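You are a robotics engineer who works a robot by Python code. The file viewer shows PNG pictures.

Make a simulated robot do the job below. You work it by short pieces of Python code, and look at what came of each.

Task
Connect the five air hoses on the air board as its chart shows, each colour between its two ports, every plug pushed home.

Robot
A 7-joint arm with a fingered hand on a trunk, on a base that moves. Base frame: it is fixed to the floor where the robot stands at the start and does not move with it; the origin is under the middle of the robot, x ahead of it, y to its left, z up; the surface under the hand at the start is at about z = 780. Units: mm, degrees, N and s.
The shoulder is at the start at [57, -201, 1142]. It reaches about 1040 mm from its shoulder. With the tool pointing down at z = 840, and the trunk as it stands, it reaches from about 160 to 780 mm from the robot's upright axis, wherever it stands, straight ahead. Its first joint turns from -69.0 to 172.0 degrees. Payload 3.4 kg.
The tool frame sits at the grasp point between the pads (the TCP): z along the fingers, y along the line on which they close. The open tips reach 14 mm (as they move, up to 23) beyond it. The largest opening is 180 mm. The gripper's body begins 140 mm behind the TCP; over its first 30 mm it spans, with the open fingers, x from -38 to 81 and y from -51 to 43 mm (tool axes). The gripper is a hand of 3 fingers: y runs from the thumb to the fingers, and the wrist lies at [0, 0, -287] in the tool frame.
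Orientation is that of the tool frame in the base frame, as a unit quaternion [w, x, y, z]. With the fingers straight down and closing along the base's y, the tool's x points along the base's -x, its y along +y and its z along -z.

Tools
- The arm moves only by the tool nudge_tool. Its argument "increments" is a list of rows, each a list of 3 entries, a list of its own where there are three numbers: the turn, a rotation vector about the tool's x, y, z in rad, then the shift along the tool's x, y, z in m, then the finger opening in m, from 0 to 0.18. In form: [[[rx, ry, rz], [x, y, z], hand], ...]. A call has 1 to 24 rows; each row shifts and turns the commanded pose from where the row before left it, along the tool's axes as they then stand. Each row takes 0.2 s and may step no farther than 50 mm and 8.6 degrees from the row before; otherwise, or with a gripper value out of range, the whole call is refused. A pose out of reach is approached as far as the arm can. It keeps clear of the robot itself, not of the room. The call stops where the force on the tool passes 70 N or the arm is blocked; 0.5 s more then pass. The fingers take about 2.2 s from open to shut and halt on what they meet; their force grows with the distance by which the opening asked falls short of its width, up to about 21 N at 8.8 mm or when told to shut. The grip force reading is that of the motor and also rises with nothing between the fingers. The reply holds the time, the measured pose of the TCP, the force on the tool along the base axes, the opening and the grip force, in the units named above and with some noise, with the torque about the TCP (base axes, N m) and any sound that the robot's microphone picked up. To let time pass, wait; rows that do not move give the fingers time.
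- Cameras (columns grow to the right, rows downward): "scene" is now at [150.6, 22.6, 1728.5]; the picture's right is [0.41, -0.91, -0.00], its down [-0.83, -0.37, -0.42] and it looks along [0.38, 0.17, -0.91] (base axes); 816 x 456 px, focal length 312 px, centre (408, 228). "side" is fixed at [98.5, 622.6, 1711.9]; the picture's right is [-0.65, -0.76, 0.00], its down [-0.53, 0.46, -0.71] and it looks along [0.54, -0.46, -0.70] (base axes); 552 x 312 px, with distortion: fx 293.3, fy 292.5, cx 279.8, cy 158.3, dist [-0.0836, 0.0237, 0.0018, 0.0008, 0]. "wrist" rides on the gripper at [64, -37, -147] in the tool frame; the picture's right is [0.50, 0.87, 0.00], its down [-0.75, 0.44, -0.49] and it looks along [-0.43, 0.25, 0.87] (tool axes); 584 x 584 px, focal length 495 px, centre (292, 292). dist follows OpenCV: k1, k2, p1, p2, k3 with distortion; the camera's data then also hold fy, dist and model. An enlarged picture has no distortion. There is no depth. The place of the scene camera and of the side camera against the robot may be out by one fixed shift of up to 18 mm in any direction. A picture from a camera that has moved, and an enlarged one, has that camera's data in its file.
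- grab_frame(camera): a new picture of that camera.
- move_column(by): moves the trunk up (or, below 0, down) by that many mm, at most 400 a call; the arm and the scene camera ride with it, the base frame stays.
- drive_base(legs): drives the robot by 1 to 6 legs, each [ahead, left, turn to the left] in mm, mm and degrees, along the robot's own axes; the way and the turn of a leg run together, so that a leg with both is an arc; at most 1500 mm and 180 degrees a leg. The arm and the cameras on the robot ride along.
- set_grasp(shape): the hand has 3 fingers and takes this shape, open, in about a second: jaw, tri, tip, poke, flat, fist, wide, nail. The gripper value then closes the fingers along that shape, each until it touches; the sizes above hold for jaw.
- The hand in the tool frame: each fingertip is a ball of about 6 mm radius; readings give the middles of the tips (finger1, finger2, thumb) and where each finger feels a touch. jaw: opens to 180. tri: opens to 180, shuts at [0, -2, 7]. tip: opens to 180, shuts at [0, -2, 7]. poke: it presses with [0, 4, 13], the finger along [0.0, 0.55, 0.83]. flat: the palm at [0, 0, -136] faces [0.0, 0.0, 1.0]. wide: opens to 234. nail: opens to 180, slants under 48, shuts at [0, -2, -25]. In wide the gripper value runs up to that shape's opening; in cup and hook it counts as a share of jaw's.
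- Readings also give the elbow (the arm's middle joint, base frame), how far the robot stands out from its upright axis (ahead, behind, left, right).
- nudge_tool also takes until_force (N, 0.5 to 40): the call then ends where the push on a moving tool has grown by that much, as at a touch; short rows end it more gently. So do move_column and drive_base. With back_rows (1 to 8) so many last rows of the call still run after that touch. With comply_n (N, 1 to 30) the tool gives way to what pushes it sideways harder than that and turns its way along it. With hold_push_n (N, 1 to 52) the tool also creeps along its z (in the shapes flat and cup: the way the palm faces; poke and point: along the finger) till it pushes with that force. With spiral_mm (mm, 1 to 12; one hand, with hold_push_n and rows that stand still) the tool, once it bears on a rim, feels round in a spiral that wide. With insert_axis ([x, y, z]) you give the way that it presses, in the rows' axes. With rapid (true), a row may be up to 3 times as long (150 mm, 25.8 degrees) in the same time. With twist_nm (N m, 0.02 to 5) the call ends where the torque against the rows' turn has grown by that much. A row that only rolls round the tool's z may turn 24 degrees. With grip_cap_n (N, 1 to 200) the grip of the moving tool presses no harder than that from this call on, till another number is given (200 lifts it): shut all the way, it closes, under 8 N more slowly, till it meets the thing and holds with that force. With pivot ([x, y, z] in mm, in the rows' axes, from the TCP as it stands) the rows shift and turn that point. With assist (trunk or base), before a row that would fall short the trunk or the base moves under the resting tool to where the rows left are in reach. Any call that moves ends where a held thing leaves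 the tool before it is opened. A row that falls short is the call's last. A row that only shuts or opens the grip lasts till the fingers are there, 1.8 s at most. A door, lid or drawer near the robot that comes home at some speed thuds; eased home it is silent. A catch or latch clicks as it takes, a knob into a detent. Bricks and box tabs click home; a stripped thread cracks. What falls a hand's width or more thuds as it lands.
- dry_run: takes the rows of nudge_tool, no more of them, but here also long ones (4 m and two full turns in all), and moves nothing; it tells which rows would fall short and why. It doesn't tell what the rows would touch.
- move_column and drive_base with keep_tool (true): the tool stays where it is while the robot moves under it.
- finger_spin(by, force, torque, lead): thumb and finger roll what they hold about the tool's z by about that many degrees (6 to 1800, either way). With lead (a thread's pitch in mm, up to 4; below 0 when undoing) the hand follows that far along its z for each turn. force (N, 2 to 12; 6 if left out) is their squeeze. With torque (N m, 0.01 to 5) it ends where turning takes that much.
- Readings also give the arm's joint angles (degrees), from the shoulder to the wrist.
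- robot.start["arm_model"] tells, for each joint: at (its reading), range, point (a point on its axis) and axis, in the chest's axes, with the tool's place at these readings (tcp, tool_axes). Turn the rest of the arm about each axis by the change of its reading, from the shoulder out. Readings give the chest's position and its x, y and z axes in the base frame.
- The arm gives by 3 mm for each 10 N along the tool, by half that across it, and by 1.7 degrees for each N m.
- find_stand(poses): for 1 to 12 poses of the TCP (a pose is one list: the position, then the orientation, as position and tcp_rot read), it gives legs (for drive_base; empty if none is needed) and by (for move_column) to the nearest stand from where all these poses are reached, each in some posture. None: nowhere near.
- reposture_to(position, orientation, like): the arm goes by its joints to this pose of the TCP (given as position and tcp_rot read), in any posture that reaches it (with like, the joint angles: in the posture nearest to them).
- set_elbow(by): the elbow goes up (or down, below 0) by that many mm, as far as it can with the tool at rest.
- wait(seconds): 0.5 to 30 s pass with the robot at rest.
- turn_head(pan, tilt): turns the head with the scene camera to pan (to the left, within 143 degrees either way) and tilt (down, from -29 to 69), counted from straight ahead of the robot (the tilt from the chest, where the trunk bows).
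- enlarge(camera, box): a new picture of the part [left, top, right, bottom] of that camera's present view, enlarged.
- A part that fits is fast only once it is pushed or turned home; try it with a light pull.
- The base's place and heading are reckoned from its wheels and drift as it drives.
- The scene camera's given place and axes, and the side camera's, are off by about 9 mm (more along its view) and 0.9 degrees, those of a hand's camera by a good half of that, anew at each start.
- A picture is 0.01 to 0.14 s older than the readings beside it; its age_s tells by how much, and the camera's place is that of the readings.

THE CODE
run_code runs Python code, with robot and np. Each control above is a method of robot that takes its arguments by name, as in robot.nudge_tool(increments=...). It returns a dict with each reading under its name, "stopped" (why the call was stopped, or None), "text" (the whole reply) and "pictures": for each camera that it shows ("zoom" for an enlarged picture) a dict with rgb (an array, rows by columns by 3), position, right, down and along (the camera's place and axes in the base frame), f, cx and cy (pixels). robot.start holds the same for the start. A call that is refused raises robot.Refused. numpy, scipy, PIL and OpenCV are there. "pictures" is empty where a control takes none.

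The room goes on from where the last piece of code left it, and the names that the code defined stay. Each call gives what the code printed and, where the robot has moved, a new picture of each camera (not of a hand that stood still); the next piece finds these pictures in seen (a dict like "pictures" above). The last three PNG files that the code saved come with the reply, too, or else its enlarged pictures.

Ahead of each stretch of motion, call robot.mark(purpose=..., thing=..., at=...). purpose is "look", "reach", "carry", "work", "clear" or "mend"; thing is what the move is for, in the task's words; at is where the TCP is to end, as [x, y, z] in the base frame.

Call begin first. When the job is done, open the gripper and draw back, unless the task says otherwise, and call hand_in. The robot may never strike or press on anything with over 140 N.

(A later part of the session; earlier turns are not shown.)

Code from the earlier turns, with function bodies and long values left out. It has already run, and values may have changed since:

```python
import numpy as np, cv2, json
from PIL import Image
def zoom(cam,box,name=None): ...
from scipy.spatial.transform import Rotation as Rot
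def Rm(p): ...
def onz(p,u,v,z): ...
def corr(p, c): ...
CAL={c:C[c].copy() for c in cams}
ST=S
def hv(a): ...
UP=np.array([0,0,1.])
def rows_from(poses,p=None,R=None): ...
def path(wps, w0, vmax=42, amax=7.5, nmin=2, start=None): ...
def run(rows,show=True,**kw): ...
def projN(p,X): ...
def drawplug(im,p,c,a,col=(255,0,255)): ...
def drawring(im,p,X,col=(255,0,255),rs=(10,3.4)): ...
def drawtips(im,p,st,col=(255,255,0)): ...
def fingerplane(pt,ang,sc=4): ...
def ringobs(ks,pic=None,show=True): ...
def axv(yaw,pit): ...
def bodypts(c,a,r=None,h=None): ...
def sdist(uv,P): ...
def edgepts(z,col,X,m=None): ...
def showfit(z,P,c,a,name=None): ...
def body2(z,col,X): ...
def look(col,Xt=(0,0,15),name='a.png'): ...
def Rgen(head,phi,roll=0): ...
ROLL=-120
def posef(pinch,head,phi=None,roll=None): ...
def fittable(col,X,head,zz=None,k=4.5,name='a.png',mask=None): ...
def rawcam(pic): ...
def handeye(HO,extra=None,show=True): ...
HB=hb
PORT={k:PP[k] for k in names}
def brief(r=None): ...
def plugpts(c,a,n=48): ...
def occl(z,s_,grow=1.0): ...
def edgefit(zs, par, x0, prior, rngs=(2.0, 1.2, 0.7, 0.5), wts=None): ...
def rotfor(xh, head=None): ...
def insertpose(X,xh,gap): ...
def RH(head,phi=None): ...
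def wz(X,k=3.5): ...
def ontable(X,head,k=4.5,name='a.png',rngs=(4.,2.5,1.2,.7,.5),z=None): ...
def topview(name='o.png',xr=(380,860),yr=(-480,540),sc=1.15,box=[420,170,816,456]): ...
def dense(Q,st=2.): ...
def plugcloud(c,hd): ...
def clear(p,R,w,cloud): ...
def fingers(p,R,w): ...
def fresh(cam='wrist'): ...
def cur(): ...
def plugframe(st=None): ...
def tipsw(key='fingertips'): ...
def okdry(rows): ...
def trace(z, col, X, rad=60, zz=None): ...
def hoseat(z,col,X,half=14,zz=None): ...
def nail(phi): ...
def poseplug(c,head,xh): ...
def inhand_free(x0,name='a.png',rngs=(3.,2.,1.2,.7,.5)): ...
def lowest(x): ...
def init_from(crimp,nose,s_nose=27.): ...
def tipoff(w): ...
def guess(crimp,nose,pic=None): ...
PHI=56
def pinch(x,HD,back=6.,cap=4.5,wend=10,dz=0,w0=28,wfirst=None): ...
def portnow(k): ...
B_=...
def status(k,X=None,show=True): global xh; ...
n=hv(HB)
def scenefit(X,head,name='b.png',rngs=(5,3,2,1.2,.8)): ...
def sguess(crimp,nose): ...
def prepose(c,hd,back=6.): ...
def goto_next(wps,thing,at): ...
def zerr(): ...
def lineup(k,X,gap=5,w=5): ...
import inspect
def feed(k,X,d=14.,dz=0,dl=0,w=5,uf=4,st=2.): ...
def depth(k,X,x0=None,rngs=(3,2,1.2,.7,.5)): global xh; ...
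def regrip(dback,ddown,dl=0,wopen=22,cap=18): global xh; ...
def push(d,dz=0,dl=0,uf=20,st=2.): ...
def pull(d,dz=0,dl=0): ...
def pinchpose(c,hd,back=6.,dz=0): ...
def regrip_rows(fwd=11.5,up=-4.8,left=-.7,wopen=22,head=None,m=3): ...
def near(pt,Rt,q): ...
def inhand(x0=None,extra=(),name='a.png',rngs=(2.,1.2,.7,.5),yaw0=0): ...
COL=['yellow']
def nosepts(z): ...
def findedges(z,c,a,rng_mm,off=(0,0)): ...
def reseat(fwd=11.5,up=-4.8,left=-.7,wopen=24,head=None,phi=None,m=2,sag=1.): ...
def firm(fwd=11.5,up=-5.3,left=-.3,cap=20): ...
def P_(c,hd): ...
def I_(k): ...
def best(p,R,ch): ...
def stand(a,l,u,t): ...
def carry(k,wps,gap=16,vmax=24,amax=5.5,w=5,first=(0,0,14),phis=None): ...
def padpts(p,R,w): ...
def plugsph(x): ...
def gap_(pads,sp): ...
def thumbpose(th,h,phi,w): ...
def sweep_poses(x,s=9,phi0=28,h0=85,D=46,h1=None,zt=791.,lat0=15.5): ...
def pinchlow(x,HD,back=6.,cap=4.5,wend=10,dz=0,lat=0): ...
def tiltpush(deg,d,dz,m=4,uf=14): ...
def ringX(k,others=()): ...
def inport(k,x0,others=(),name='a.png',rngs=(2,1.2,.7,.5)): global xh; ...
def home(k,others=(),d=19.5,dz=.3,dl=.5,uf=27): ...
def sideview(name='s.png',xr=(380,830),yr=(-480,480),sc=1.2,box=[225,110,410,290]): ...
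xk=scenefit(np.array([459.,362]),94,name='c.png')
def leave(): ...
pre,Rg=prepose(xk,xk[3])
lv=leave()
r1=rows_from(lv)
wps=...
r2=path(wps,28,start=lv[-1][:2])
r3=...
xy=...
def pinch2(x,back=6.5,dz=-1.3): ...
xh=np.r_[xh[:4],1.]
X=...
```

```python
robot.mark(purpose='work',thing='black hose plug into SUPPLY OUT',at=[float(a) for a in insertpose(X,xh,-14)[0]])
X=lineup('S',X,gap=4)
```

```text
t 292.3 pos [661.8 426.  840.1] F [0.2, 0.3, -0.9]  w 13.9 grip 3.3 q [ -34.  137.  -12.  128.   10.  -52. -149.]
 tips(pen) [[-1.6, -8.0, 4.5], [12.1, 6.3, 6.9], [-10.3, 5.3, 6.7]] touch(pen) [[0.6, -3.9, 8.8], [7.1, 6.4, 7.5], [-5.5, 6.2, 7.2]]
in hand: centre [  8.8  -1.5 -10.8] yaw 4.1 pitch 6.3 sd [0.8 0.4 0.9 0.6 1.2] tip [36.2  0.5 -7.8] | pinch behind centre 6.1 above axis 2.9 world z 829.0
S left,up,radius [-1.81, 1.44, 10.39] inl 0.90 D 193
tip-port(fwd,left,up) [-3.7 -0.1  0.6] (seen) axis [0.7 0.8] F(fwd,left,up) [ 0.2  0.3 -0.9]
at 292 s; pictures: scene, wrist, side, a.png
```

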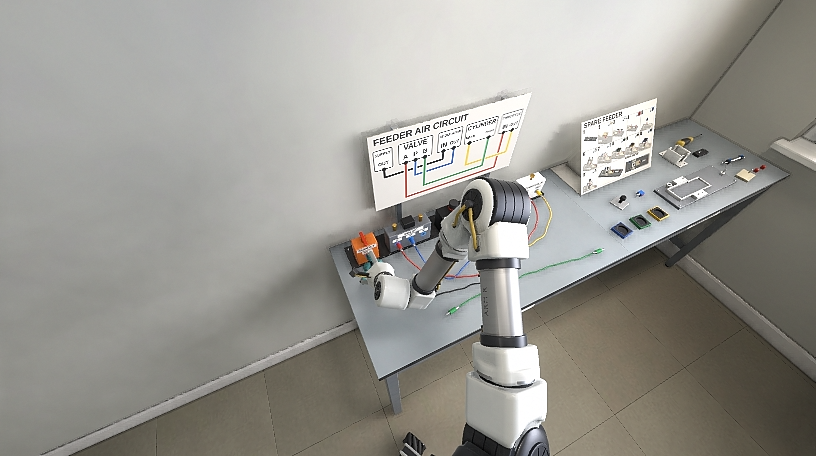

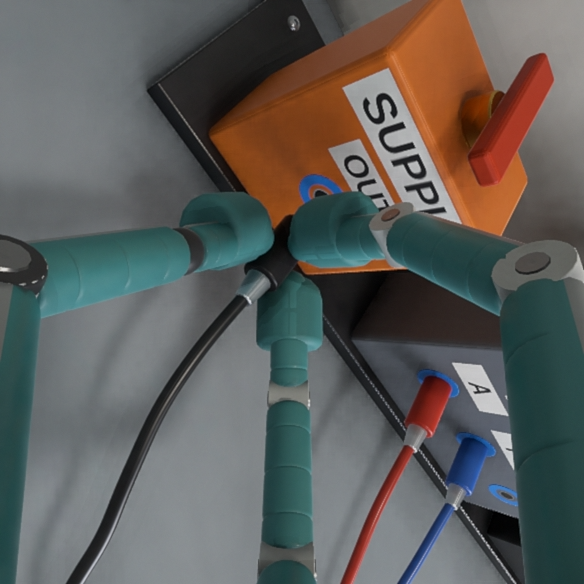

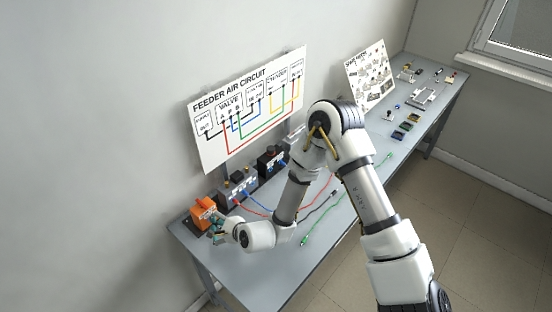

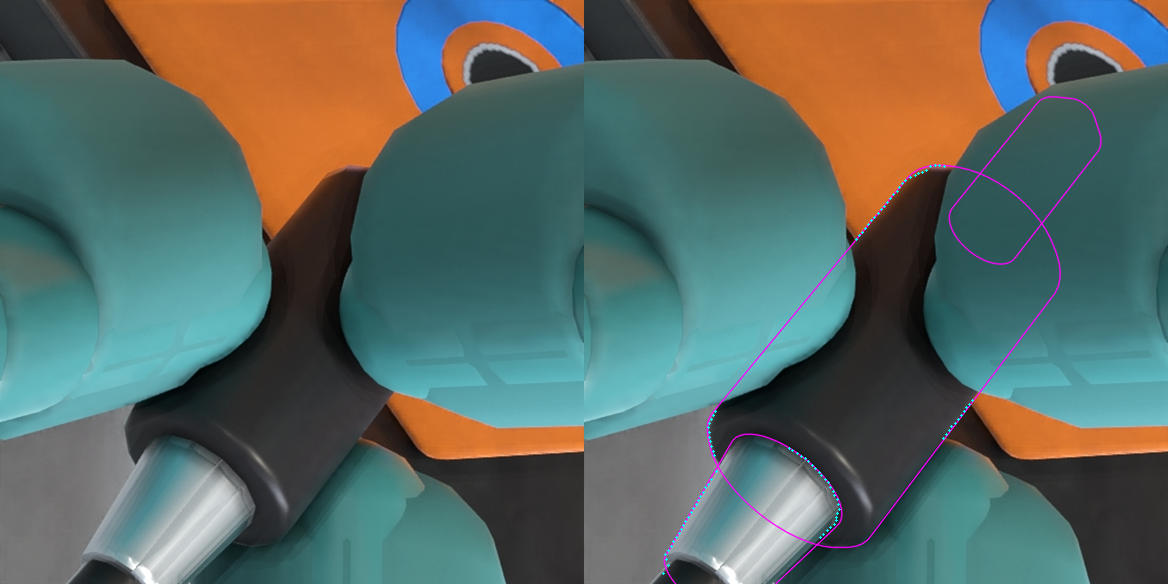

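```python
pw=corr(fresh(),CAL['wrist']);ok=True
for zz in (885,892,900):
    E=onz(pw,482,168,zz);p,R=cur();pd=padpts(p+18*n,R,16)
    g=min(np.linalg.norm(a-E)-r-8 for a,r in pd[0]);print(zz,B_.T@(E-X),round(g,1))
    if zz==892 and g<6:ok=False
if ok:
    feed('S',X,12.5,dz=-.4,dl=.1,uf=5.5,st=2);Xh=inport('S',xh-[1.5,0,0,0,0])
```

```text
885 [12.6 -8.7 56.2] 8.7
892 [ 0.  -1.6 63.2] -3.6
900 [-14.4   6.6  71.2] -9.6
at 292 s; pictures: none, as the robot has not moved
```

```python
zw=zoom('wrist',[364,40,584,300]);Image.fromarray(zw['rgb']).save('w.png')
zs=zoom('scene',[335,222,405,282]);Image.fromarray(zs['rgb']).save('c.png')
zd=zoom('side',[185,188,245,238]);Image.fromarray(zd['rgb']).save('s.png')
```

```text
at 292 s; pictures: w.png, c.png, s.png
```

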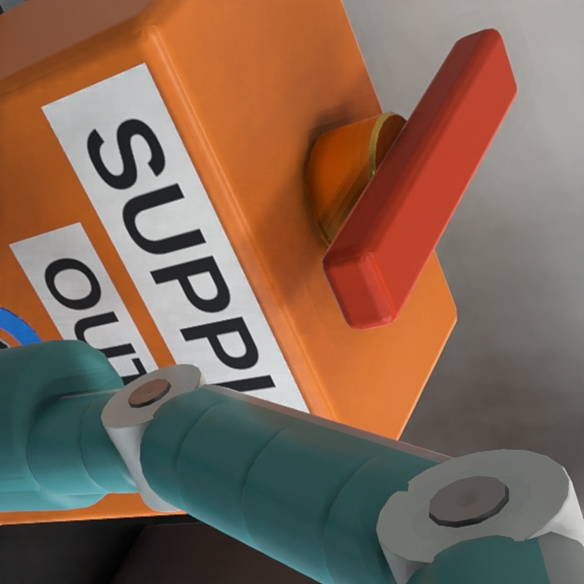

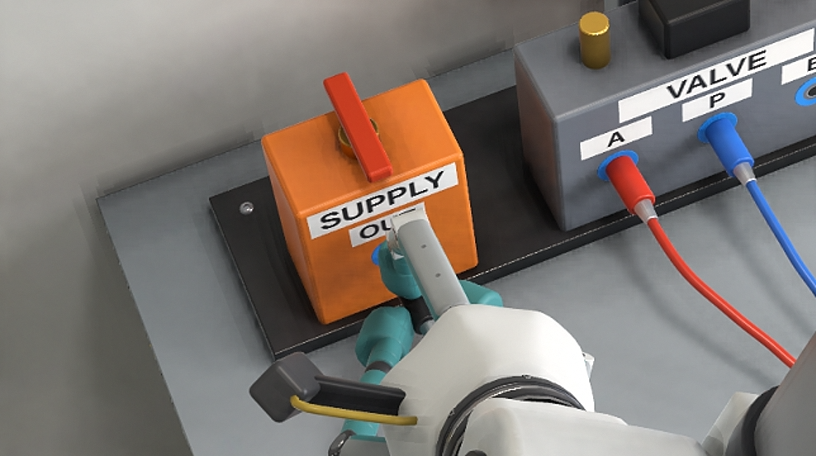

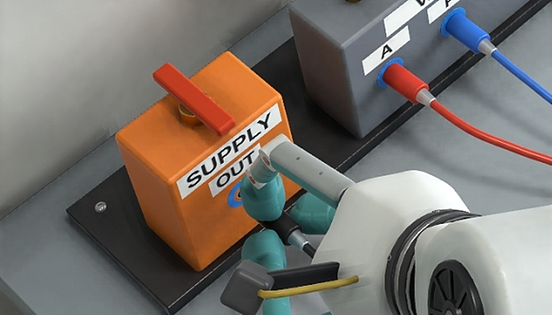

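```python
zc=corr(zw,CAL['wrist']);L=B_[:,1]
def onplane(zc,u,v,P0,N):
    d=np.array([(u-zc['cx'])/zc['f'],(v-zc['cy'])/zc['f'],1.])@Rm(zc);return zc['position']+d*((P0-zc['position'])@N)/(d@N)
p,F=plugframe();Lh=F[:,1]
lev=onplane(zc,360,290,X,L);print('lever front',B_.T@(lev-X),'scene',B_.T@(onplane(corr(zs,CAL['scene']),380,173,X+(lev[2]-X[2])*UP,UP)-X))
j1=onplane(zc,150,393,p+6*Lh,Lh);j2=onplane(zc,468,502,p+7.5*Lh,Lh)
print('j1',B_.T@(j1-X),'j2',B_.T@(j2-X),'in hand',F.T@(j1-p),F.T@(j2-p),'TCP',B_.T@(p-X))
print('model',[(F.T@(a-p)).round(1) for a in fingers(p,F@Rgen(0,PHI,ROLL),4)[0]])
```

```text
lever front [-3.6 -0.  65.7] scene [-2.1  2.4 65.7]
j1 [-30.3   7.2  51.2] j2 [-57.2  10.5  96.7] in hand [ 4.4  6.  40. ] [-26.9   7.5  82.7] TCP [-38.9   1.6  11.8]
model [array([10.3,  0. ,  2.7]), array([ 4.4, -0. , 42.3]), array([-26.2,  -0. ,  82.8]), array([-95.9,   0. , 108.1])]
at 292 s; pictures: none, as the robot has not moved
```

```python
feed('S',X,12.5,dz=-.4,dl=.1,uf=5.5,st=2);Xh=inport('S',xh-[1.5,0,0,0,0])
```

```text
t 294.1 pos [672.2 425.1 840.2] F [-3.6, -0.2, 0.5]  w 13.6 grip 4.5 q [ -35.  137.  -10.  126.   10.  -51. -150.]
 tips(pen) [[-1.6, -8.0, 4.5], [11.8, 6.9, 6.9], [-10.3, 5.3, 6.7]] touch(pen) [[-0.4, -4.5, 11.1], [6.8, 7.0, 6.6], [-6.2, 5.4, 6.5]]
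moved [11.5 -0.1 -1.8]
S left,up,radius [-0.82, 1.51, 10.14] inl 0.97 D 184
in hand [  8.7  -2.1 -12.9   4.5   7.7] depth 5.1 axis vs port [1.3 2.1] port in hand [31.  -0.2 -9.7]
at 294 s; pictures: scene, wrist, side, a.png
```

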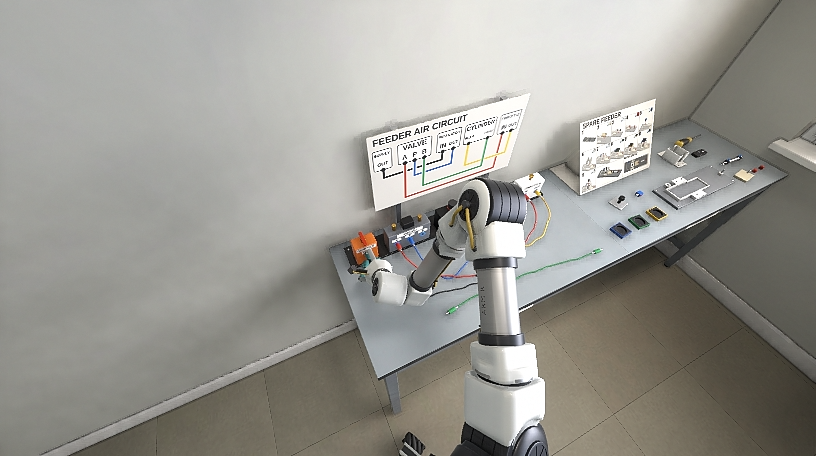

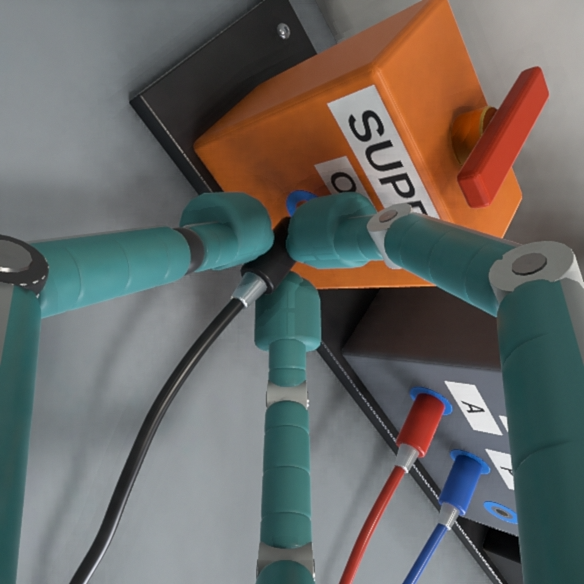

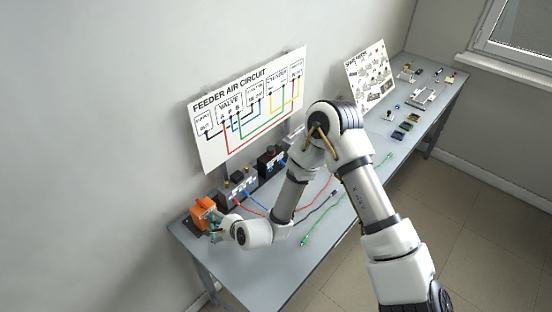

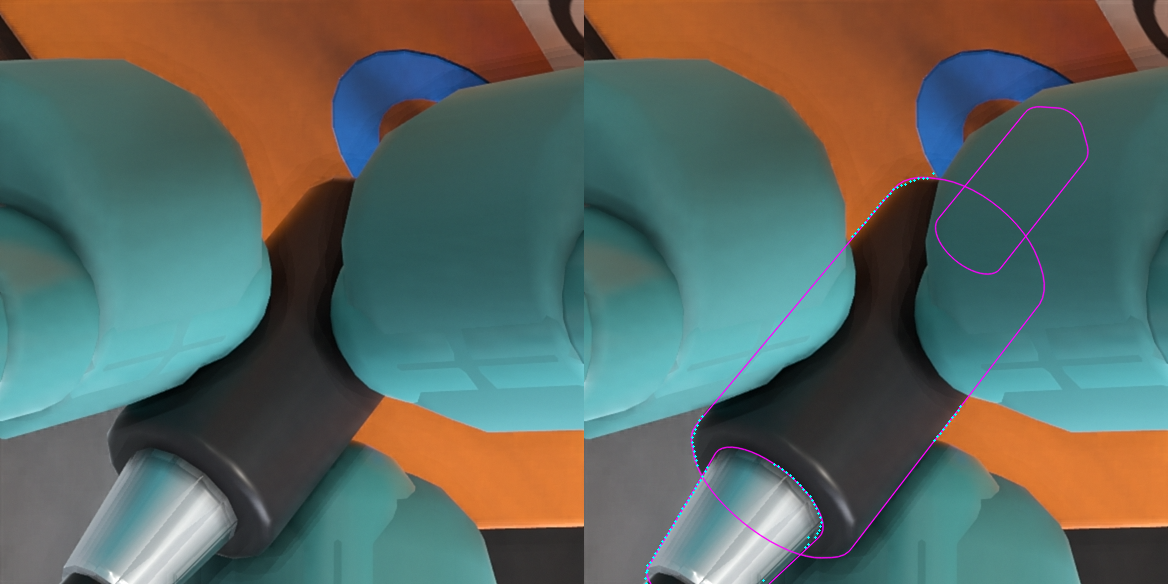

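```python
xh=np.array([7.6,-1.6,-11.6,4.3,7.])
rows,pg,Rg=reseat(fwd=13,up=-3.2,left=-.2,phi=PHI+1,m=3)
if okdry(rows):
    run(rows,False);brief();print('err',B_.T@(cur()[0]-pg))
    depth('S',X,[12,-.7,-6.5,2,5]);xa=xh.copy();Xh=inport('S',xh);print(xa,xh)
```

```text
pinch point moves [-5.8 -1.4 -8.6]
t 296.1 pos [667.4 422.4 830.3] F [1.1, 0.0, -0.5]  w 23.3 grip 0.0 q [ -40.  132.  -10.  126.   -2.  -60. -146.]
 tips(pen) [[-0.5, -18.4, 6.2], [15.1, 9.6, 8.2], [-16.4, 9.6, 6.8]] touch(pen) []
err [ 0.7  0.8 -1.1]
in hand: centre [11.5 -0.9 -5.5] yaw 2.9 pitch 4.1 sd [0.5 0.3 0.5 0.4 0.7] tip [38.9  0.4 -3.5] | pinch behind centre 11.0 above axis -5.9 world z 823.7
tip-port [ 5.6  0.8 -2.6] axis [2.5 5.3] F [ 1.1 -0.1 -0.5]
S left,up,radius [-0.63, -0.83, 10.23] inl 0.77 D 185
in hand [12.6 -1.5 -6.6  3.3  4.7] depth 4.6 axis vs port [2.9 5.9] port in hand [35.4 -0.1 -4.7]
[11.5 -0.9 -5.5  2.9  4.1] [12.6 -1.5 -6.6  3.3  4.7]
at 296 s; pictures: scene, wrist, side, a.png
```

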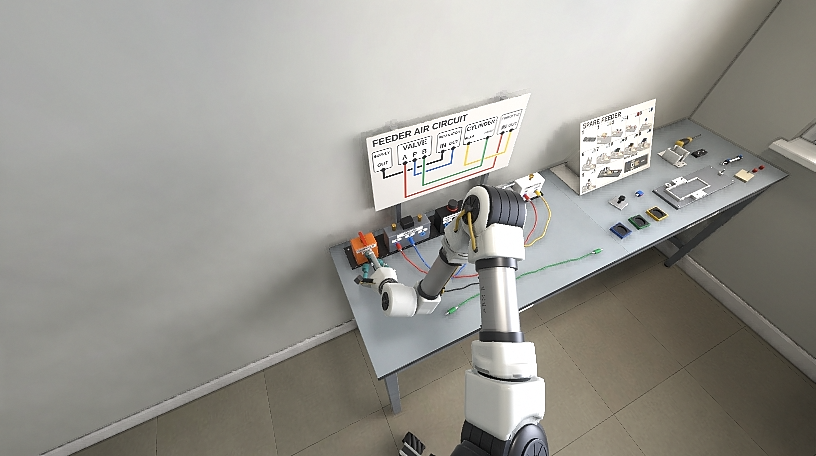

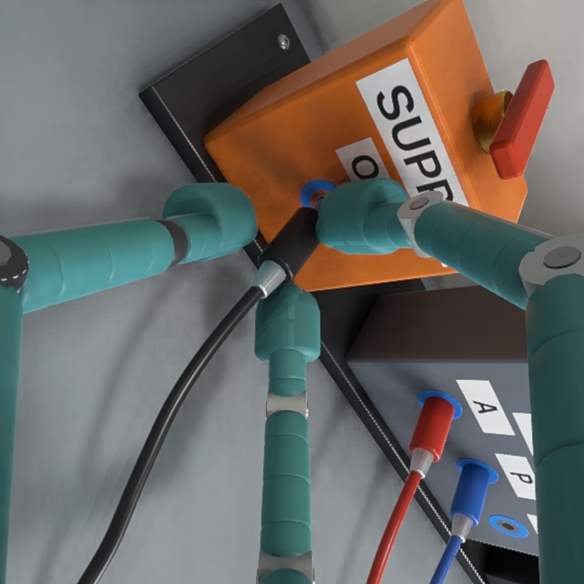

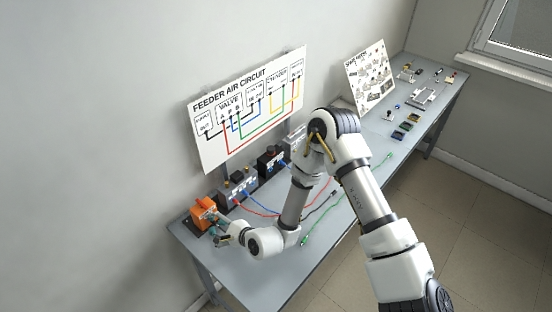

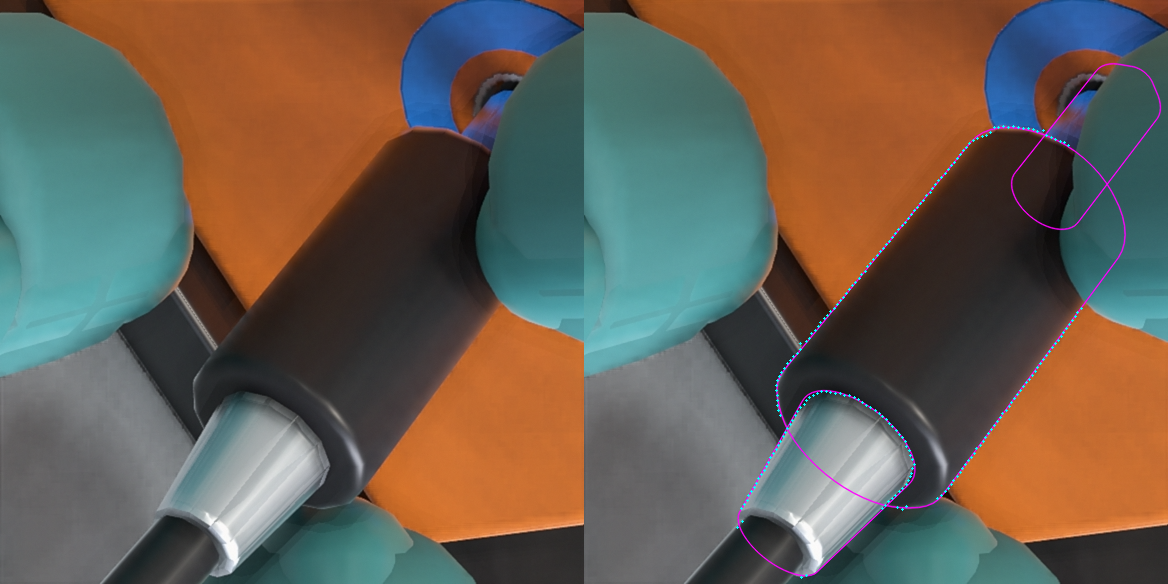

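```python
xh=(xa+xh)/2
firm(fwd=12.2,up=-5.6,left=-.1);depth('S',X,[11.3,-.6,-4.8,2,-1])
```

```text
shift [-0.2 -1.1 -0.4]
t 297.7 pos [668.6 423.3 832.1] F [-0.4, -0.9, 4.3] [-0.1, -0.05, 2.07] w 14.5 grip 20.3 q [ -40.  132.  -10.  126.   -2.  -60. -146.]
 tips(pen) [[-0.6, -13.7, 7.6], [11.1, 4.6, 7.2], [-8.0, 4.8, 5.1]] touch(pen) [[0.1, -13.7, 13.0], [7.1, 2.3, 6.3], [-4.7, 2.9, 4.6]]
in hand: centre [10.2 -1.4 -4.6] yaw 5.1 pitch -1.1 sd [0.8 0.4 0.8 0.6 0.8] tip [37.7  1.  -5.1] | pinch behind centre 7.7 above axis -2.9 world z 827.6
tip-port [ 6.  0. -1.] axis [4.7 0.5] F [-0.1 -0.   2.1]
at 298 s; pictures: scene, wrist, side, a.png
```

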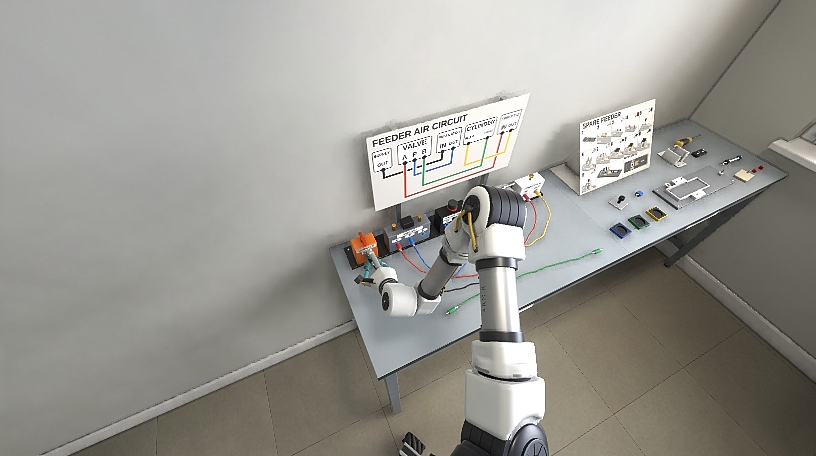

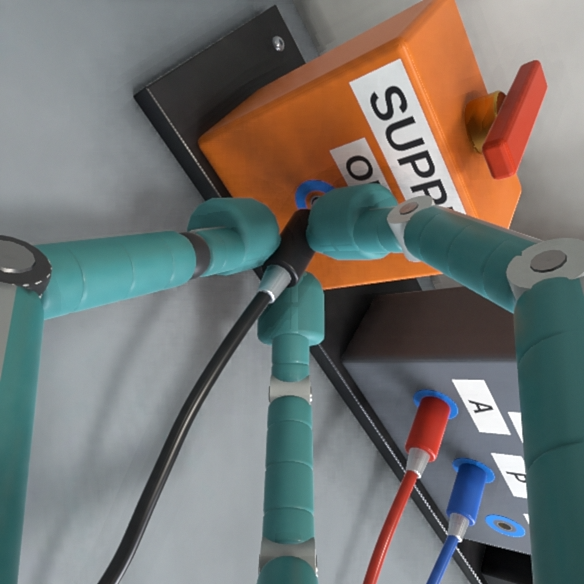

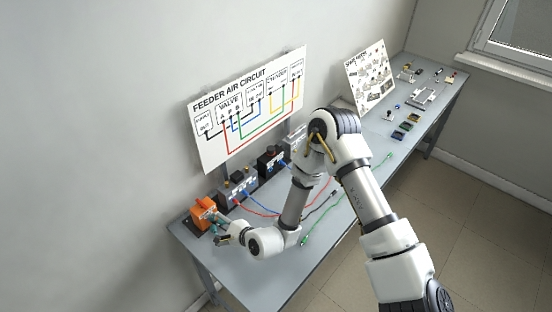

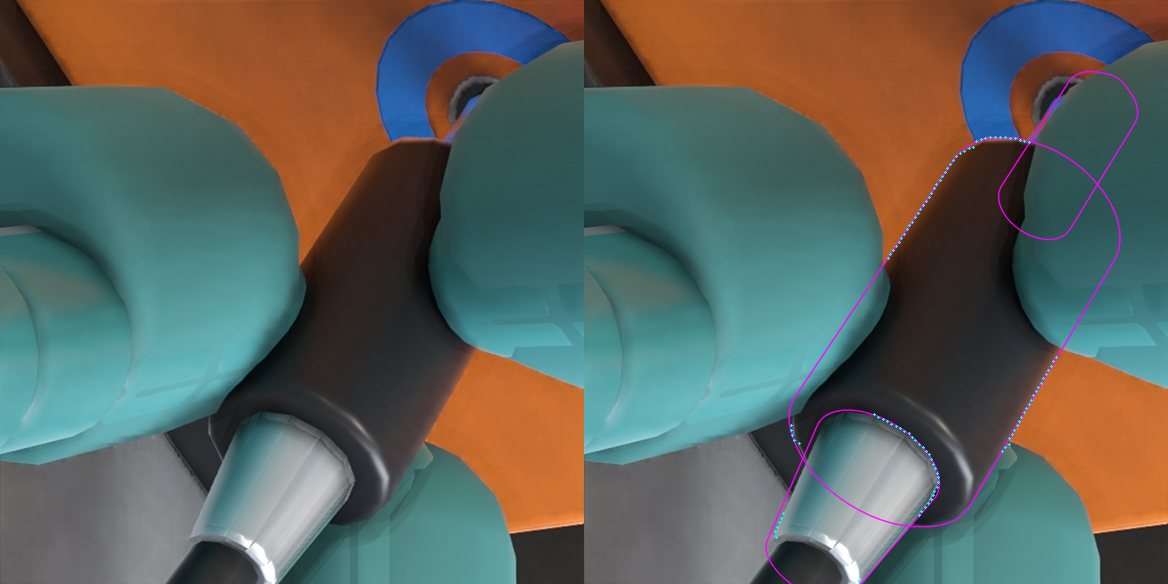

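```python
print(home('S',d=20,dz=.3,dl=1.4))
```

```text
t 300.1 pos [680.8 426.3 833.9] F [-14.5, -2.8, 8.0]  w 15.8 grip 20.1 q [ -40.  132.  -10.  124.   -1.  -58. -147.]
 tips(pen) [[1.4, -13.3, 5.9], [9.4, 6.2, 6.5], [-9.0, 5.6, 4.7]] touch(pen) [[1.2, -12.3, 12.6], [6.9, 4.3, 4.7], [-5.6, 4.4, 5.3]]
 >> heard: snap
moved [11.3  1.9  1.2]
torque [   7.6 -172.5  -20. ]
t 301.7 pos [678.6 426.3 832.4] F [3.2, -0.1, 1.7] [2.87, 1.23, 2.98] w 15.7 grip 19.7 q [ -40.  132.  -10.  125.   -2.  -59. -147.]
 tips(pen) [[0.5, -13.2, 6.2], [10.3, 3.6, 6.0], [-8.6, 5.2, 6.6]] touch(pen) [[0.2, -11.4, 10.5], [6.8, 2.9, 6.3], [-4.9, 4.5, 4.9]]
moved [-0.9 -0.6 -1. ] F [3.  0.8 3. ]
S left,up,radius [-0.19, 0.27, 9.11] inl 0.73 D 178
numpy/_core/fromnumeric.py:3860: RuntimeWarning: Mean of empty slice.
  return _methods._mean(a, axis=axis, dtype=dtype,
numpy/_core/_methods.py:144: RuntimeWarning: invalid value encountered in scalar divide
  ret = ret.dtype.type(ret / rcount)
Traceback (most recent call last):
  File "code189", line 2, in <module>
    print(home('S',d=20,dz=.3,dl=1.4))
          ~~~~^^^^^^^^^^^^^^^^^^^^^^^
  File "code177", line 5, in home
    inport(k,xh-([0,0,0,0,0] if snap else [2.5,0,0,0,0]),others,rngs=(3,2,1.2,.7,.5))
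    ~~~~~~^^^^^^^^^^^^^^^^^^^^^^^^^^^^^^^^^^^^^^^^^^^^^^^^^^^^^^^^^^^^^^^^^^^^^^^^^^^
  File "code175", line 19, in inport
    try:x,sd_,ims=edgefit([z],par,np.array(x0,float),prior,rngs)
                  ~~~~~~~^^^^^^^^^^^^^^^^^^^^^^^^^^^^^^^^^^^^^^^
  File "code37", line 46, in edgefit
    s=least_squares(ff,x,diff_step=None,x_scale=1.,max_nfev=25);x=s.x
ValueError: Residuals are not finite in the initial point.
at 302 s; pictures: scene, wrist, side, 1321_zoom.png, 1322_zoom.png
```

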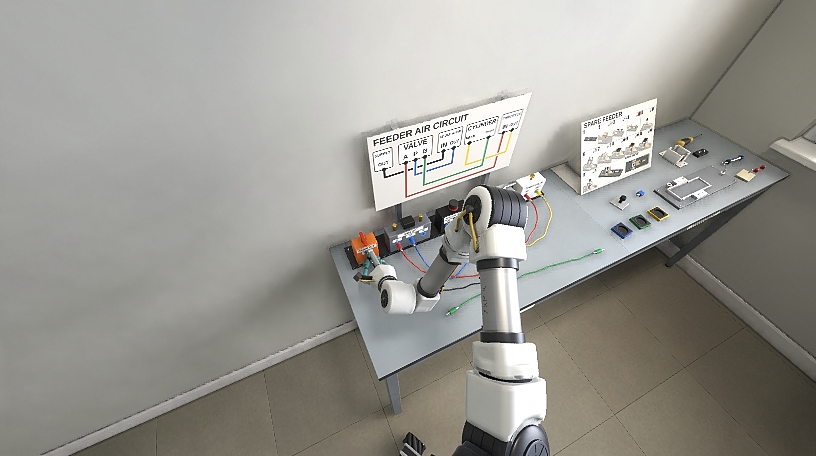

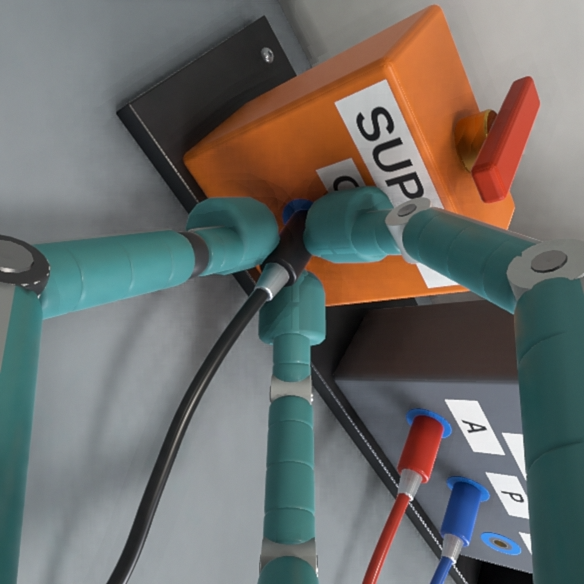

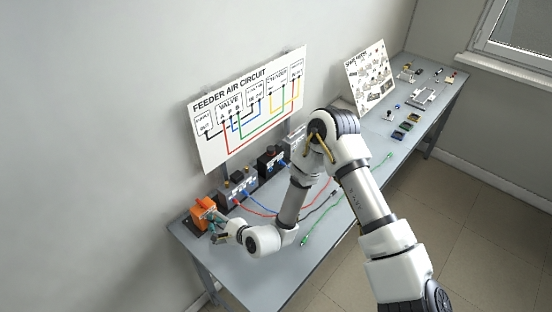

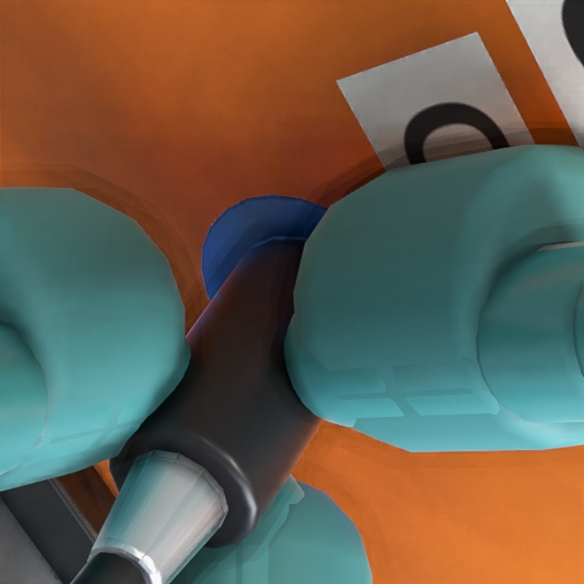

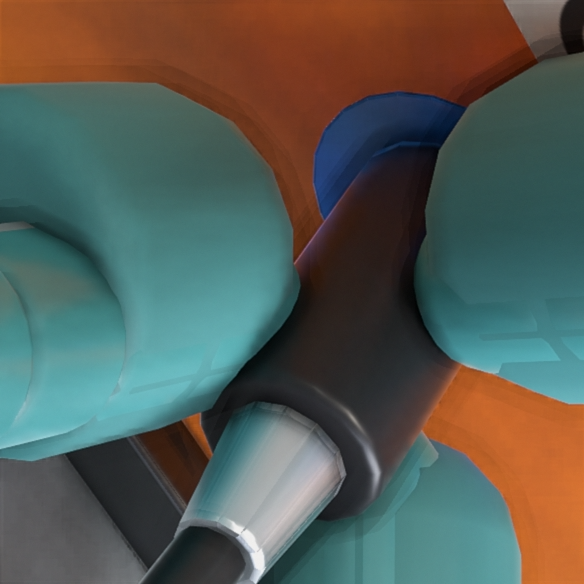

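```python
def home(k,others=(),d=19.5,dz=.3,dl=.5,uf=27):
    push(d,dz=dz,dl=dl,uf=uf);snap='snap' in ST['text'];F=-(np.array(ST['contact_force'])@n);print('torque',B_.T@np.array(ST['wrist_torque'])*1000)
    if snap:pull(.56*F+3.8,dz=1.)
    Image.fromarray(zoom('wrist',[218,180,338,300])['rgb']).save('a.png')
    return snap
zd=zoom('side',[285,170,377,250]);Image.fromarray(zd['rgb']).save('c.png')
sideview(xr=(400,640),yr=(-150,280),sc=2.6,box=[285,170,377,250])
xg=scenefit(np.array([432.,215]),104,name='b.png')
```

```text
on bench [432.6 216.  786.  105.2] sd [0.2 0.2 0.4 0.5]
at 302 s; pictures: c.png, s.png, b.png
```

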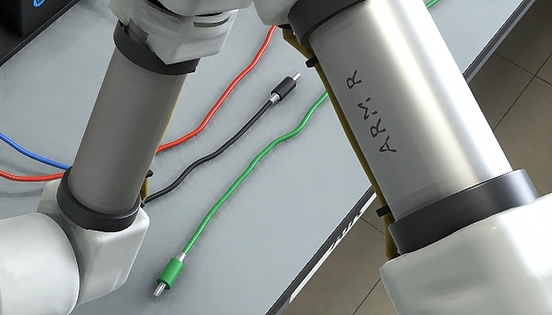

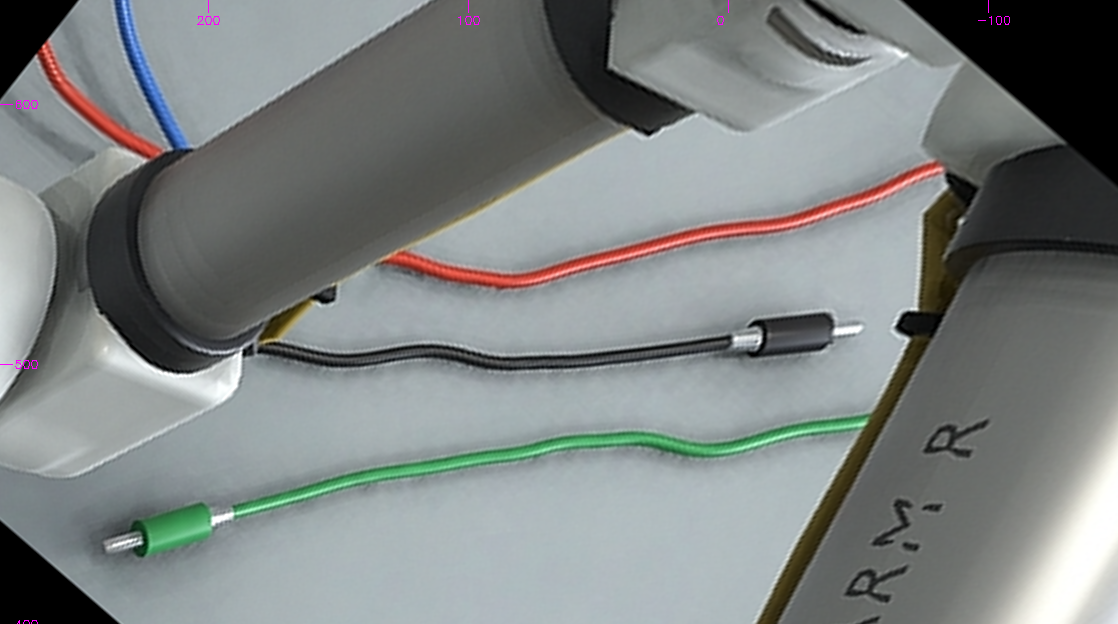

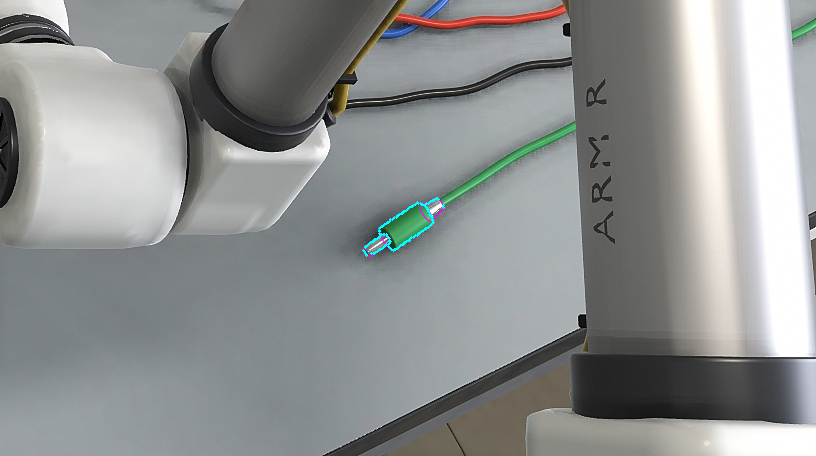

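```python
def leave():
    p,R=cur();n=hv(HB)
    return [(p+1*n,R,24),(p-7*n+1*UP,R,28),(p-17*n+13*UP,R,29)]
xs=np.array([510.,-22,786,-84.5])
pre,Rg=prepose(xs,xs[3]);print(pre)
lv=leave();r1=rows_from(lv)
wps=[(np.array([615.,385,878]),RH(-6),28),(np.array([545.,215,882]),RH(-48),28),(np.array([510.,45,850]),RH(-80),28),(pre,Rg,28)]
r2=path(wps,28,start=lv[-1][:2])
r3=rows_from([pinchpose(xs,xs[3])+(10,),(np.array([560.,10,885]),RH(-55,PHI+5),5),(np.array([650.,80,905]),RH(-10,PHI+5),5),I_('RI')+(5,)],pre,Rg)
print(len(r1+r2+r3))
if okdry(r1+r2+r3):
    goto_next(wps,('black hose plug in SUPPLY OUT','black hose, right plug'),[509,-14,796])
    xy=ontable(xs[:3],xs[3],rngs=(8,6,4,2.5,1.2,.7,.5));print(zerr(),cur()[0]-pre)
```

```text
[507.8   0.6 820.9]
21
t 308.1 pos [505.3   1.  823. ] F [-0.6, 0.3, 0.2]  w 29.1 grip 0.1 q [  -4.  110.  -38.  125.   57.  -93. -136.]
 tips(pen) [[-0.4, -20.7, 6.4], [18.9, 11.0, 7.6], [-16.7, 10.0, 6.9]] touch(pen) []
on bench [507.8 -20.5 785.8 -84.8] sd [0.1 0.4 0.4 0.2]
-0.05227486407318338 [-3.2 -0.2  2.2]
at 308 s; pictures: scene, wrist, side, a.png
```

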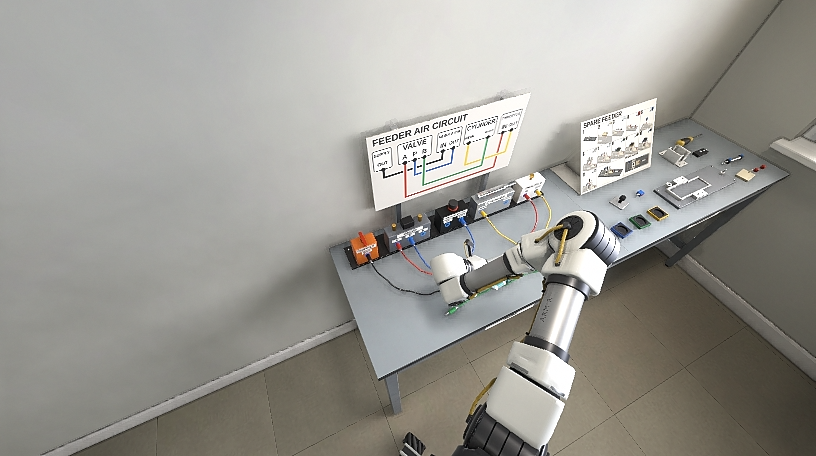

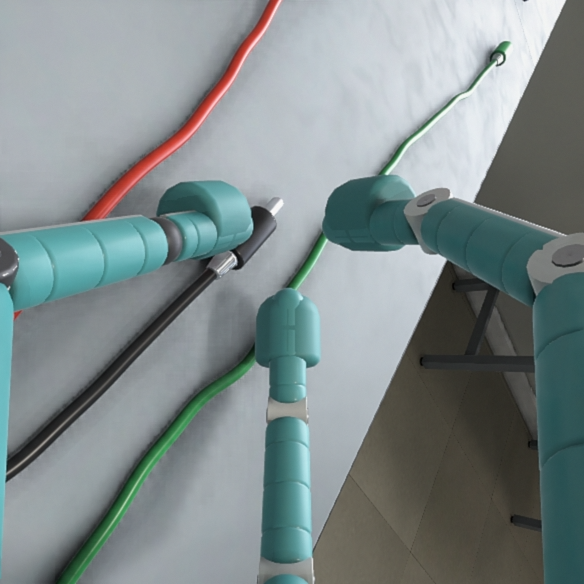

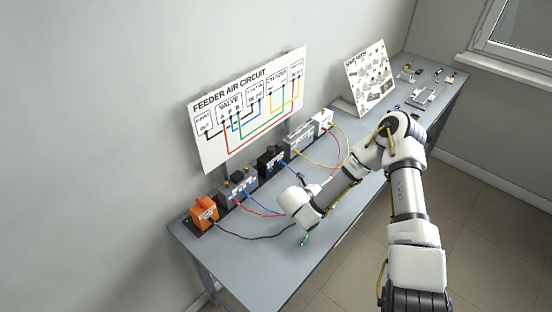

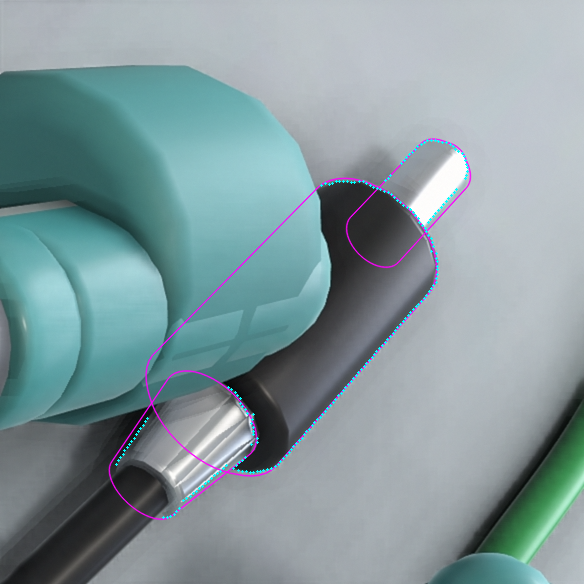

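```python
pw=corr(fresh(),CAL['wrist'])
RED=np.array([onz(pw,*u,781.5) for u in [(200,116),(170,148),(130,178),(100,208),(17,315)]]);GRN=np.array([onz(pw,*u,781.5) for u in [(322,242),(298,280),(250,358),(205,393),(165,442),(120,505),(70,575)]])
def dens(P):return np.vstack([np.linspace(a,b,10) for a,b in zip(P[:-1],P[1:])])
Fp=Rot.from_euler('z',xy[3],degrees=True).as_matrix()
print(((RED-xy[:3])@Fp)[:,:2].round(0).tolist(),((GRN-xy[:3])@Fp)[:,:2].round(0).tolist())
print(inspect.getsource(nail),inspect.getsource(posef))
for phi in (56,52,48):
    pg,Rg=pinchpose(xy,xy[3],6.5,-1.9);R=RH(xy[3],phi);tc=np.array([0,0,7.])+Rot.from_euler('z',-ROLL,degrees=True).as_matrix()@np.array([0,7.75,0]);pg=pg+Rg@tc-R@tc
    for w in (24,14):
        pd=padpts(pg,R,w);print(phi,w,[round(min(np.linalg.norm(dens(H)-a,axis=1).min()-r-2.5 for f in pd for a,r in f),1) for H in (RED,GRN)],[round(a[2]-r,1) for a,r in pd[2][:8]])
```

```text
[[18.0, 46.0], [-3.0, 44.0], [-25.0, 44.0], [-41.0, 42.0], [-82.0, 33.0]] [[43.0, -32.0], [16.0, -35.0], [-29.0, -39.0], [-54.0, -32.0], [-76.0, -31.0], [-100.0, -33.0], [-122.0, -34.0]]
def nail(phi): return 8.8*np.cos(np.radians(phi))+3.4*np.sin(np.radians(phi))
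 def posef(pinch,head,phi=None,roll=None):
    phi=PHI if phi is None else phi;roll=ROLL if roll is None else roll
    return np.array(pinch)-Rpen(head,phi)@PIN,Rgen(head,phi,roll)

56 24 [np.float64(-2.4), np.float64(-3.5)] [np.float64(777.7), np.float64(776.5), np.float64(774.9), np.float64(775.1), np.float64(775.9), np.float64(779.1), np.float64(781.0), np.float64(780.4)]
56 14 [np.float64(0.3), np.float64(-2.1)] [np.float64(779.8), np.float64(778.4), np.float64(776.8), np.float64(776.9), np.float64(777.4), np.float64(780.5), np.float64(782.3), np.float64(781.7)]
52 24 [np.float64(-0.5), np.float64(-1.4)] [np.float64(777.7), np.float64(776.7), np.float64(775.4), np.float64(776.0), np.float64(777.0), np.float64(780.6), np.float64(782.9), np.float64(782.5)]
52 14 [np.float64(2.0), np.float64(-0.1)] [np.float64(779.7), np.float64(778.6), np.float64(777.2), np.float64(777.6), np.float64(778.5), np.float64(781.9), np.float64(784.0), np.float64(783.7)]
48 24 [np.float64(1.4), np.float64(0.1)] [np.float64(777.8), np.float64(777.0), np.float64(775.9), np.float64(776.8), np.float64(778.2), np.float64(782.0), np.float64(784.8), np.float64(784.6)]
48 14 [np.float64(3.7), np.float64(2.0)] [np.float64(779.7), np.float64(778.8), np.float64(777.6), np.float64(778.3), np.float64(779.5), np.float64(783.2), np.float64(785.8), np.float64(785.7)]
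at 308 s; pictures: none, as the robot has not moved
```

```python
TC=np.array([0,0,7.])+Rot.from_euler('z',-ROLL,degrees=True).as_matrix()@np.array([0,7.,0])
def pinch3(x,back=6.5,dz=-1.2,phi=PHI):
    HD=x[3];h=hv(HD);R=RH(HD,phi)
    def tg(dz):
        pg,Rg=pinchpose(x,HD,back,dz);return pg+Rg@TC-R@TC
    pg=tg(dz)
    run(rows_from([(pg+16*UP-6*h,R,28),(pg+9*UP-1*h,R,28),(pg+5*UP,R,26)]),False)
    pg=tg(dz-zerr())
    rows=rows_from([(pg+2.6*UP,R,23),(pg+.7*UP,R,22),(pg-.3*UP,R,19),(pg-.6*UP,R,10),(pg-.6*UP,R,10),(pg-.6*UP,R,10)])
    run(rows,False,grip_cap_n=4.5);brief();print('aim',pg-.6*UP,'at',cur()[0],'tips z',tipsw()[:,2])
pinch3(xy,back=7,phi=52)
xh=inhand(np.array([9.3,-1,-10,0,3.]),rngs=(2,1.2,.7,.5))
```

```text
t 310.9 pos [506.7 -12.  796. ] F [1.2, 0.2, 1.6] [0.59, -0.07, 2.12] w 16.2 grip 4.5 q [  -2.  110.  -42.  123.   57.  -86. -137.]
 tips(pen) [[0.1, -7.4, 5.4], [12.2, 5.4, 6.4], [-10.8, 6.3, 5.9]] touch(pen) [[0.1, -3.3, 9.5], [8.6, 5.8, 5.8], [-7.1, 7.5, 9.2]]
aim [507.1 -12.5 795.3] at [505.9 -12.6 795.6] tips z [798.2 787.5 786.9]
in hand: centre [ 10.4  -1.6 -10.4] yaw 0.4 pitch 2.8 sd [1.  0.5 1.  0.7 1.6] tip [38.  -1.4 -9. ] | pinch behind centre 8.5 above axis 2.5 world z 784.6
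at 311 s; pictures: scene, wrist, side, a.png
```

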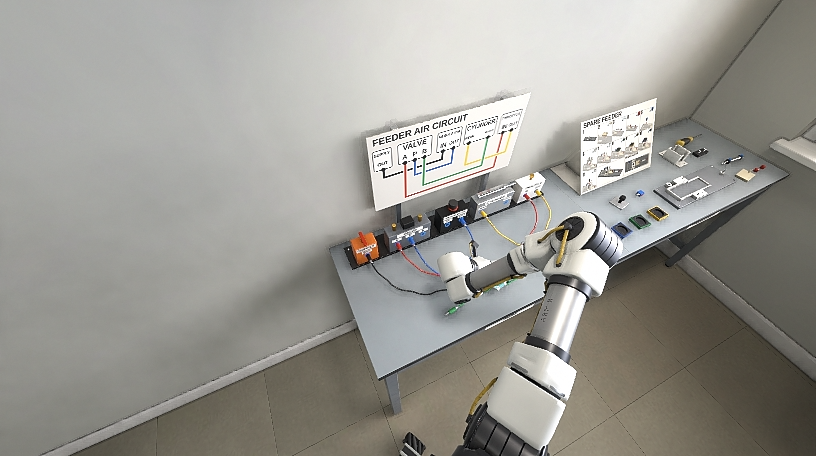

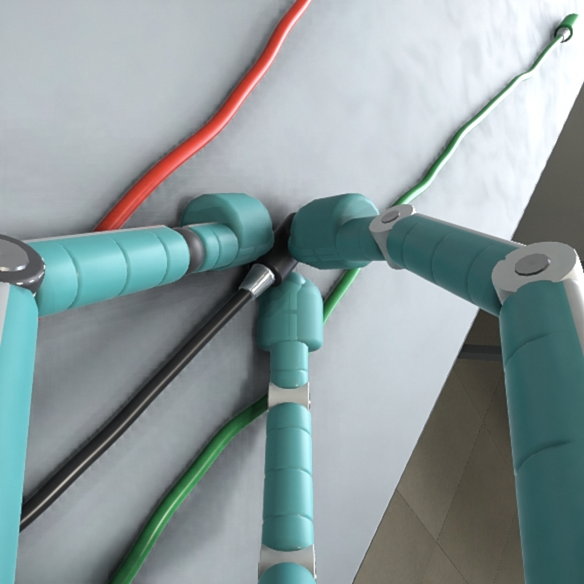

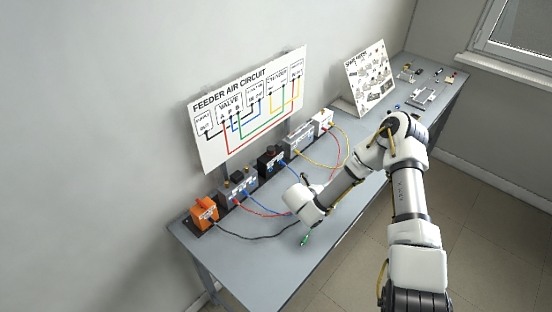

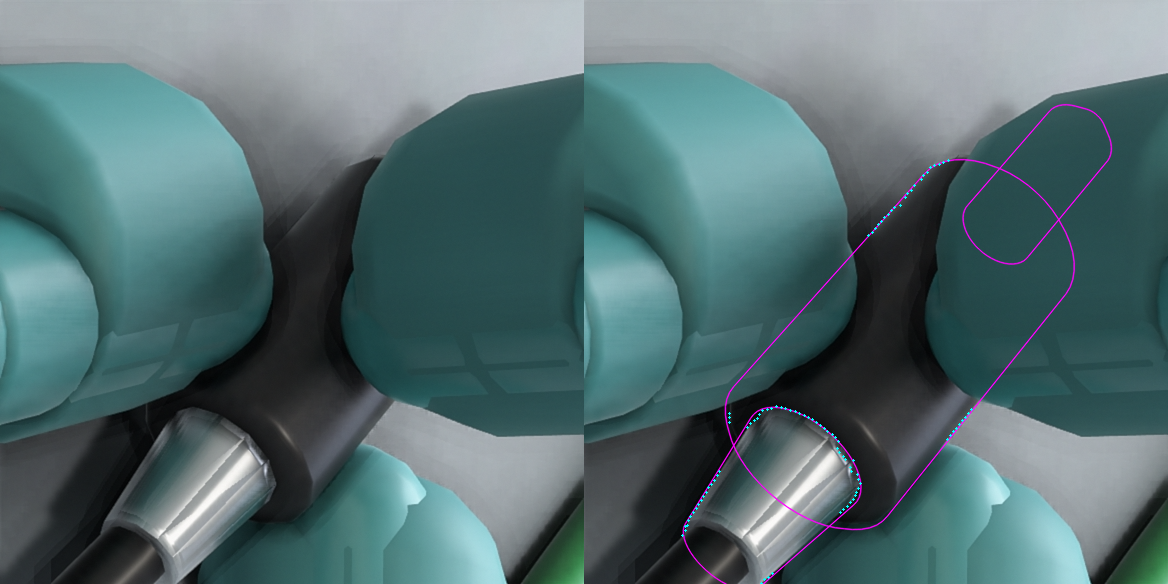

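```python
robot.mark(purpose='carry',thing='black hose, right plug',at=[float(a) for a in insertpose(PORT['RI'],xh,4)[0]])
if carry('RI',[((535,-12,850),-72,0),((598,12,895),-44,4),((655,68,900),-12,2),((668,100,870),4,-1)],gap=46):
    X=status('RI')
    topview(xr=(380,830),yr=(-480,480),sc=1.2,box=[340,170,620,340])
```

```text
19
t 315.4 pos [659.5 103.3 838.7] F [0.1, -0.3, -0.4]  w 16.2 grip 3.2 q [  38.  119.  -85.  106.  -54.  -17. -133.]
 tips(pen) [[-1.1, -8.0, 5.1], [12.2, 6.9, 7.5], [-11.7, 6.7, 6.7]] touch(pen) [[1.0, -3.0, 8.7], [7.7, 8.3, 7.4], [-6.7, 6.3, 6.0]]
in hand: centre [ 10.2  -1.7 -10.6] yaw -4.1 pitch 3.6 sd [1.5 0.5 1.2 2.4 5.7] tip [37.6 -3.7 -8.9] | pinch behind centre 8.1 above axis 1.5 world z 828.1
RI left,up,radius [-1.01, 0.58, 10.52] inl 1.00 D 227
tip-port(fwd,left,up) [-45.   -2.   -0.1] (seen) axis [-4.3  1.2] F(fwd,left,up) [ 0.1 -0.3 -0.4]
at 315 s; pictures: scene, wrist, side, a.png, o.png
```

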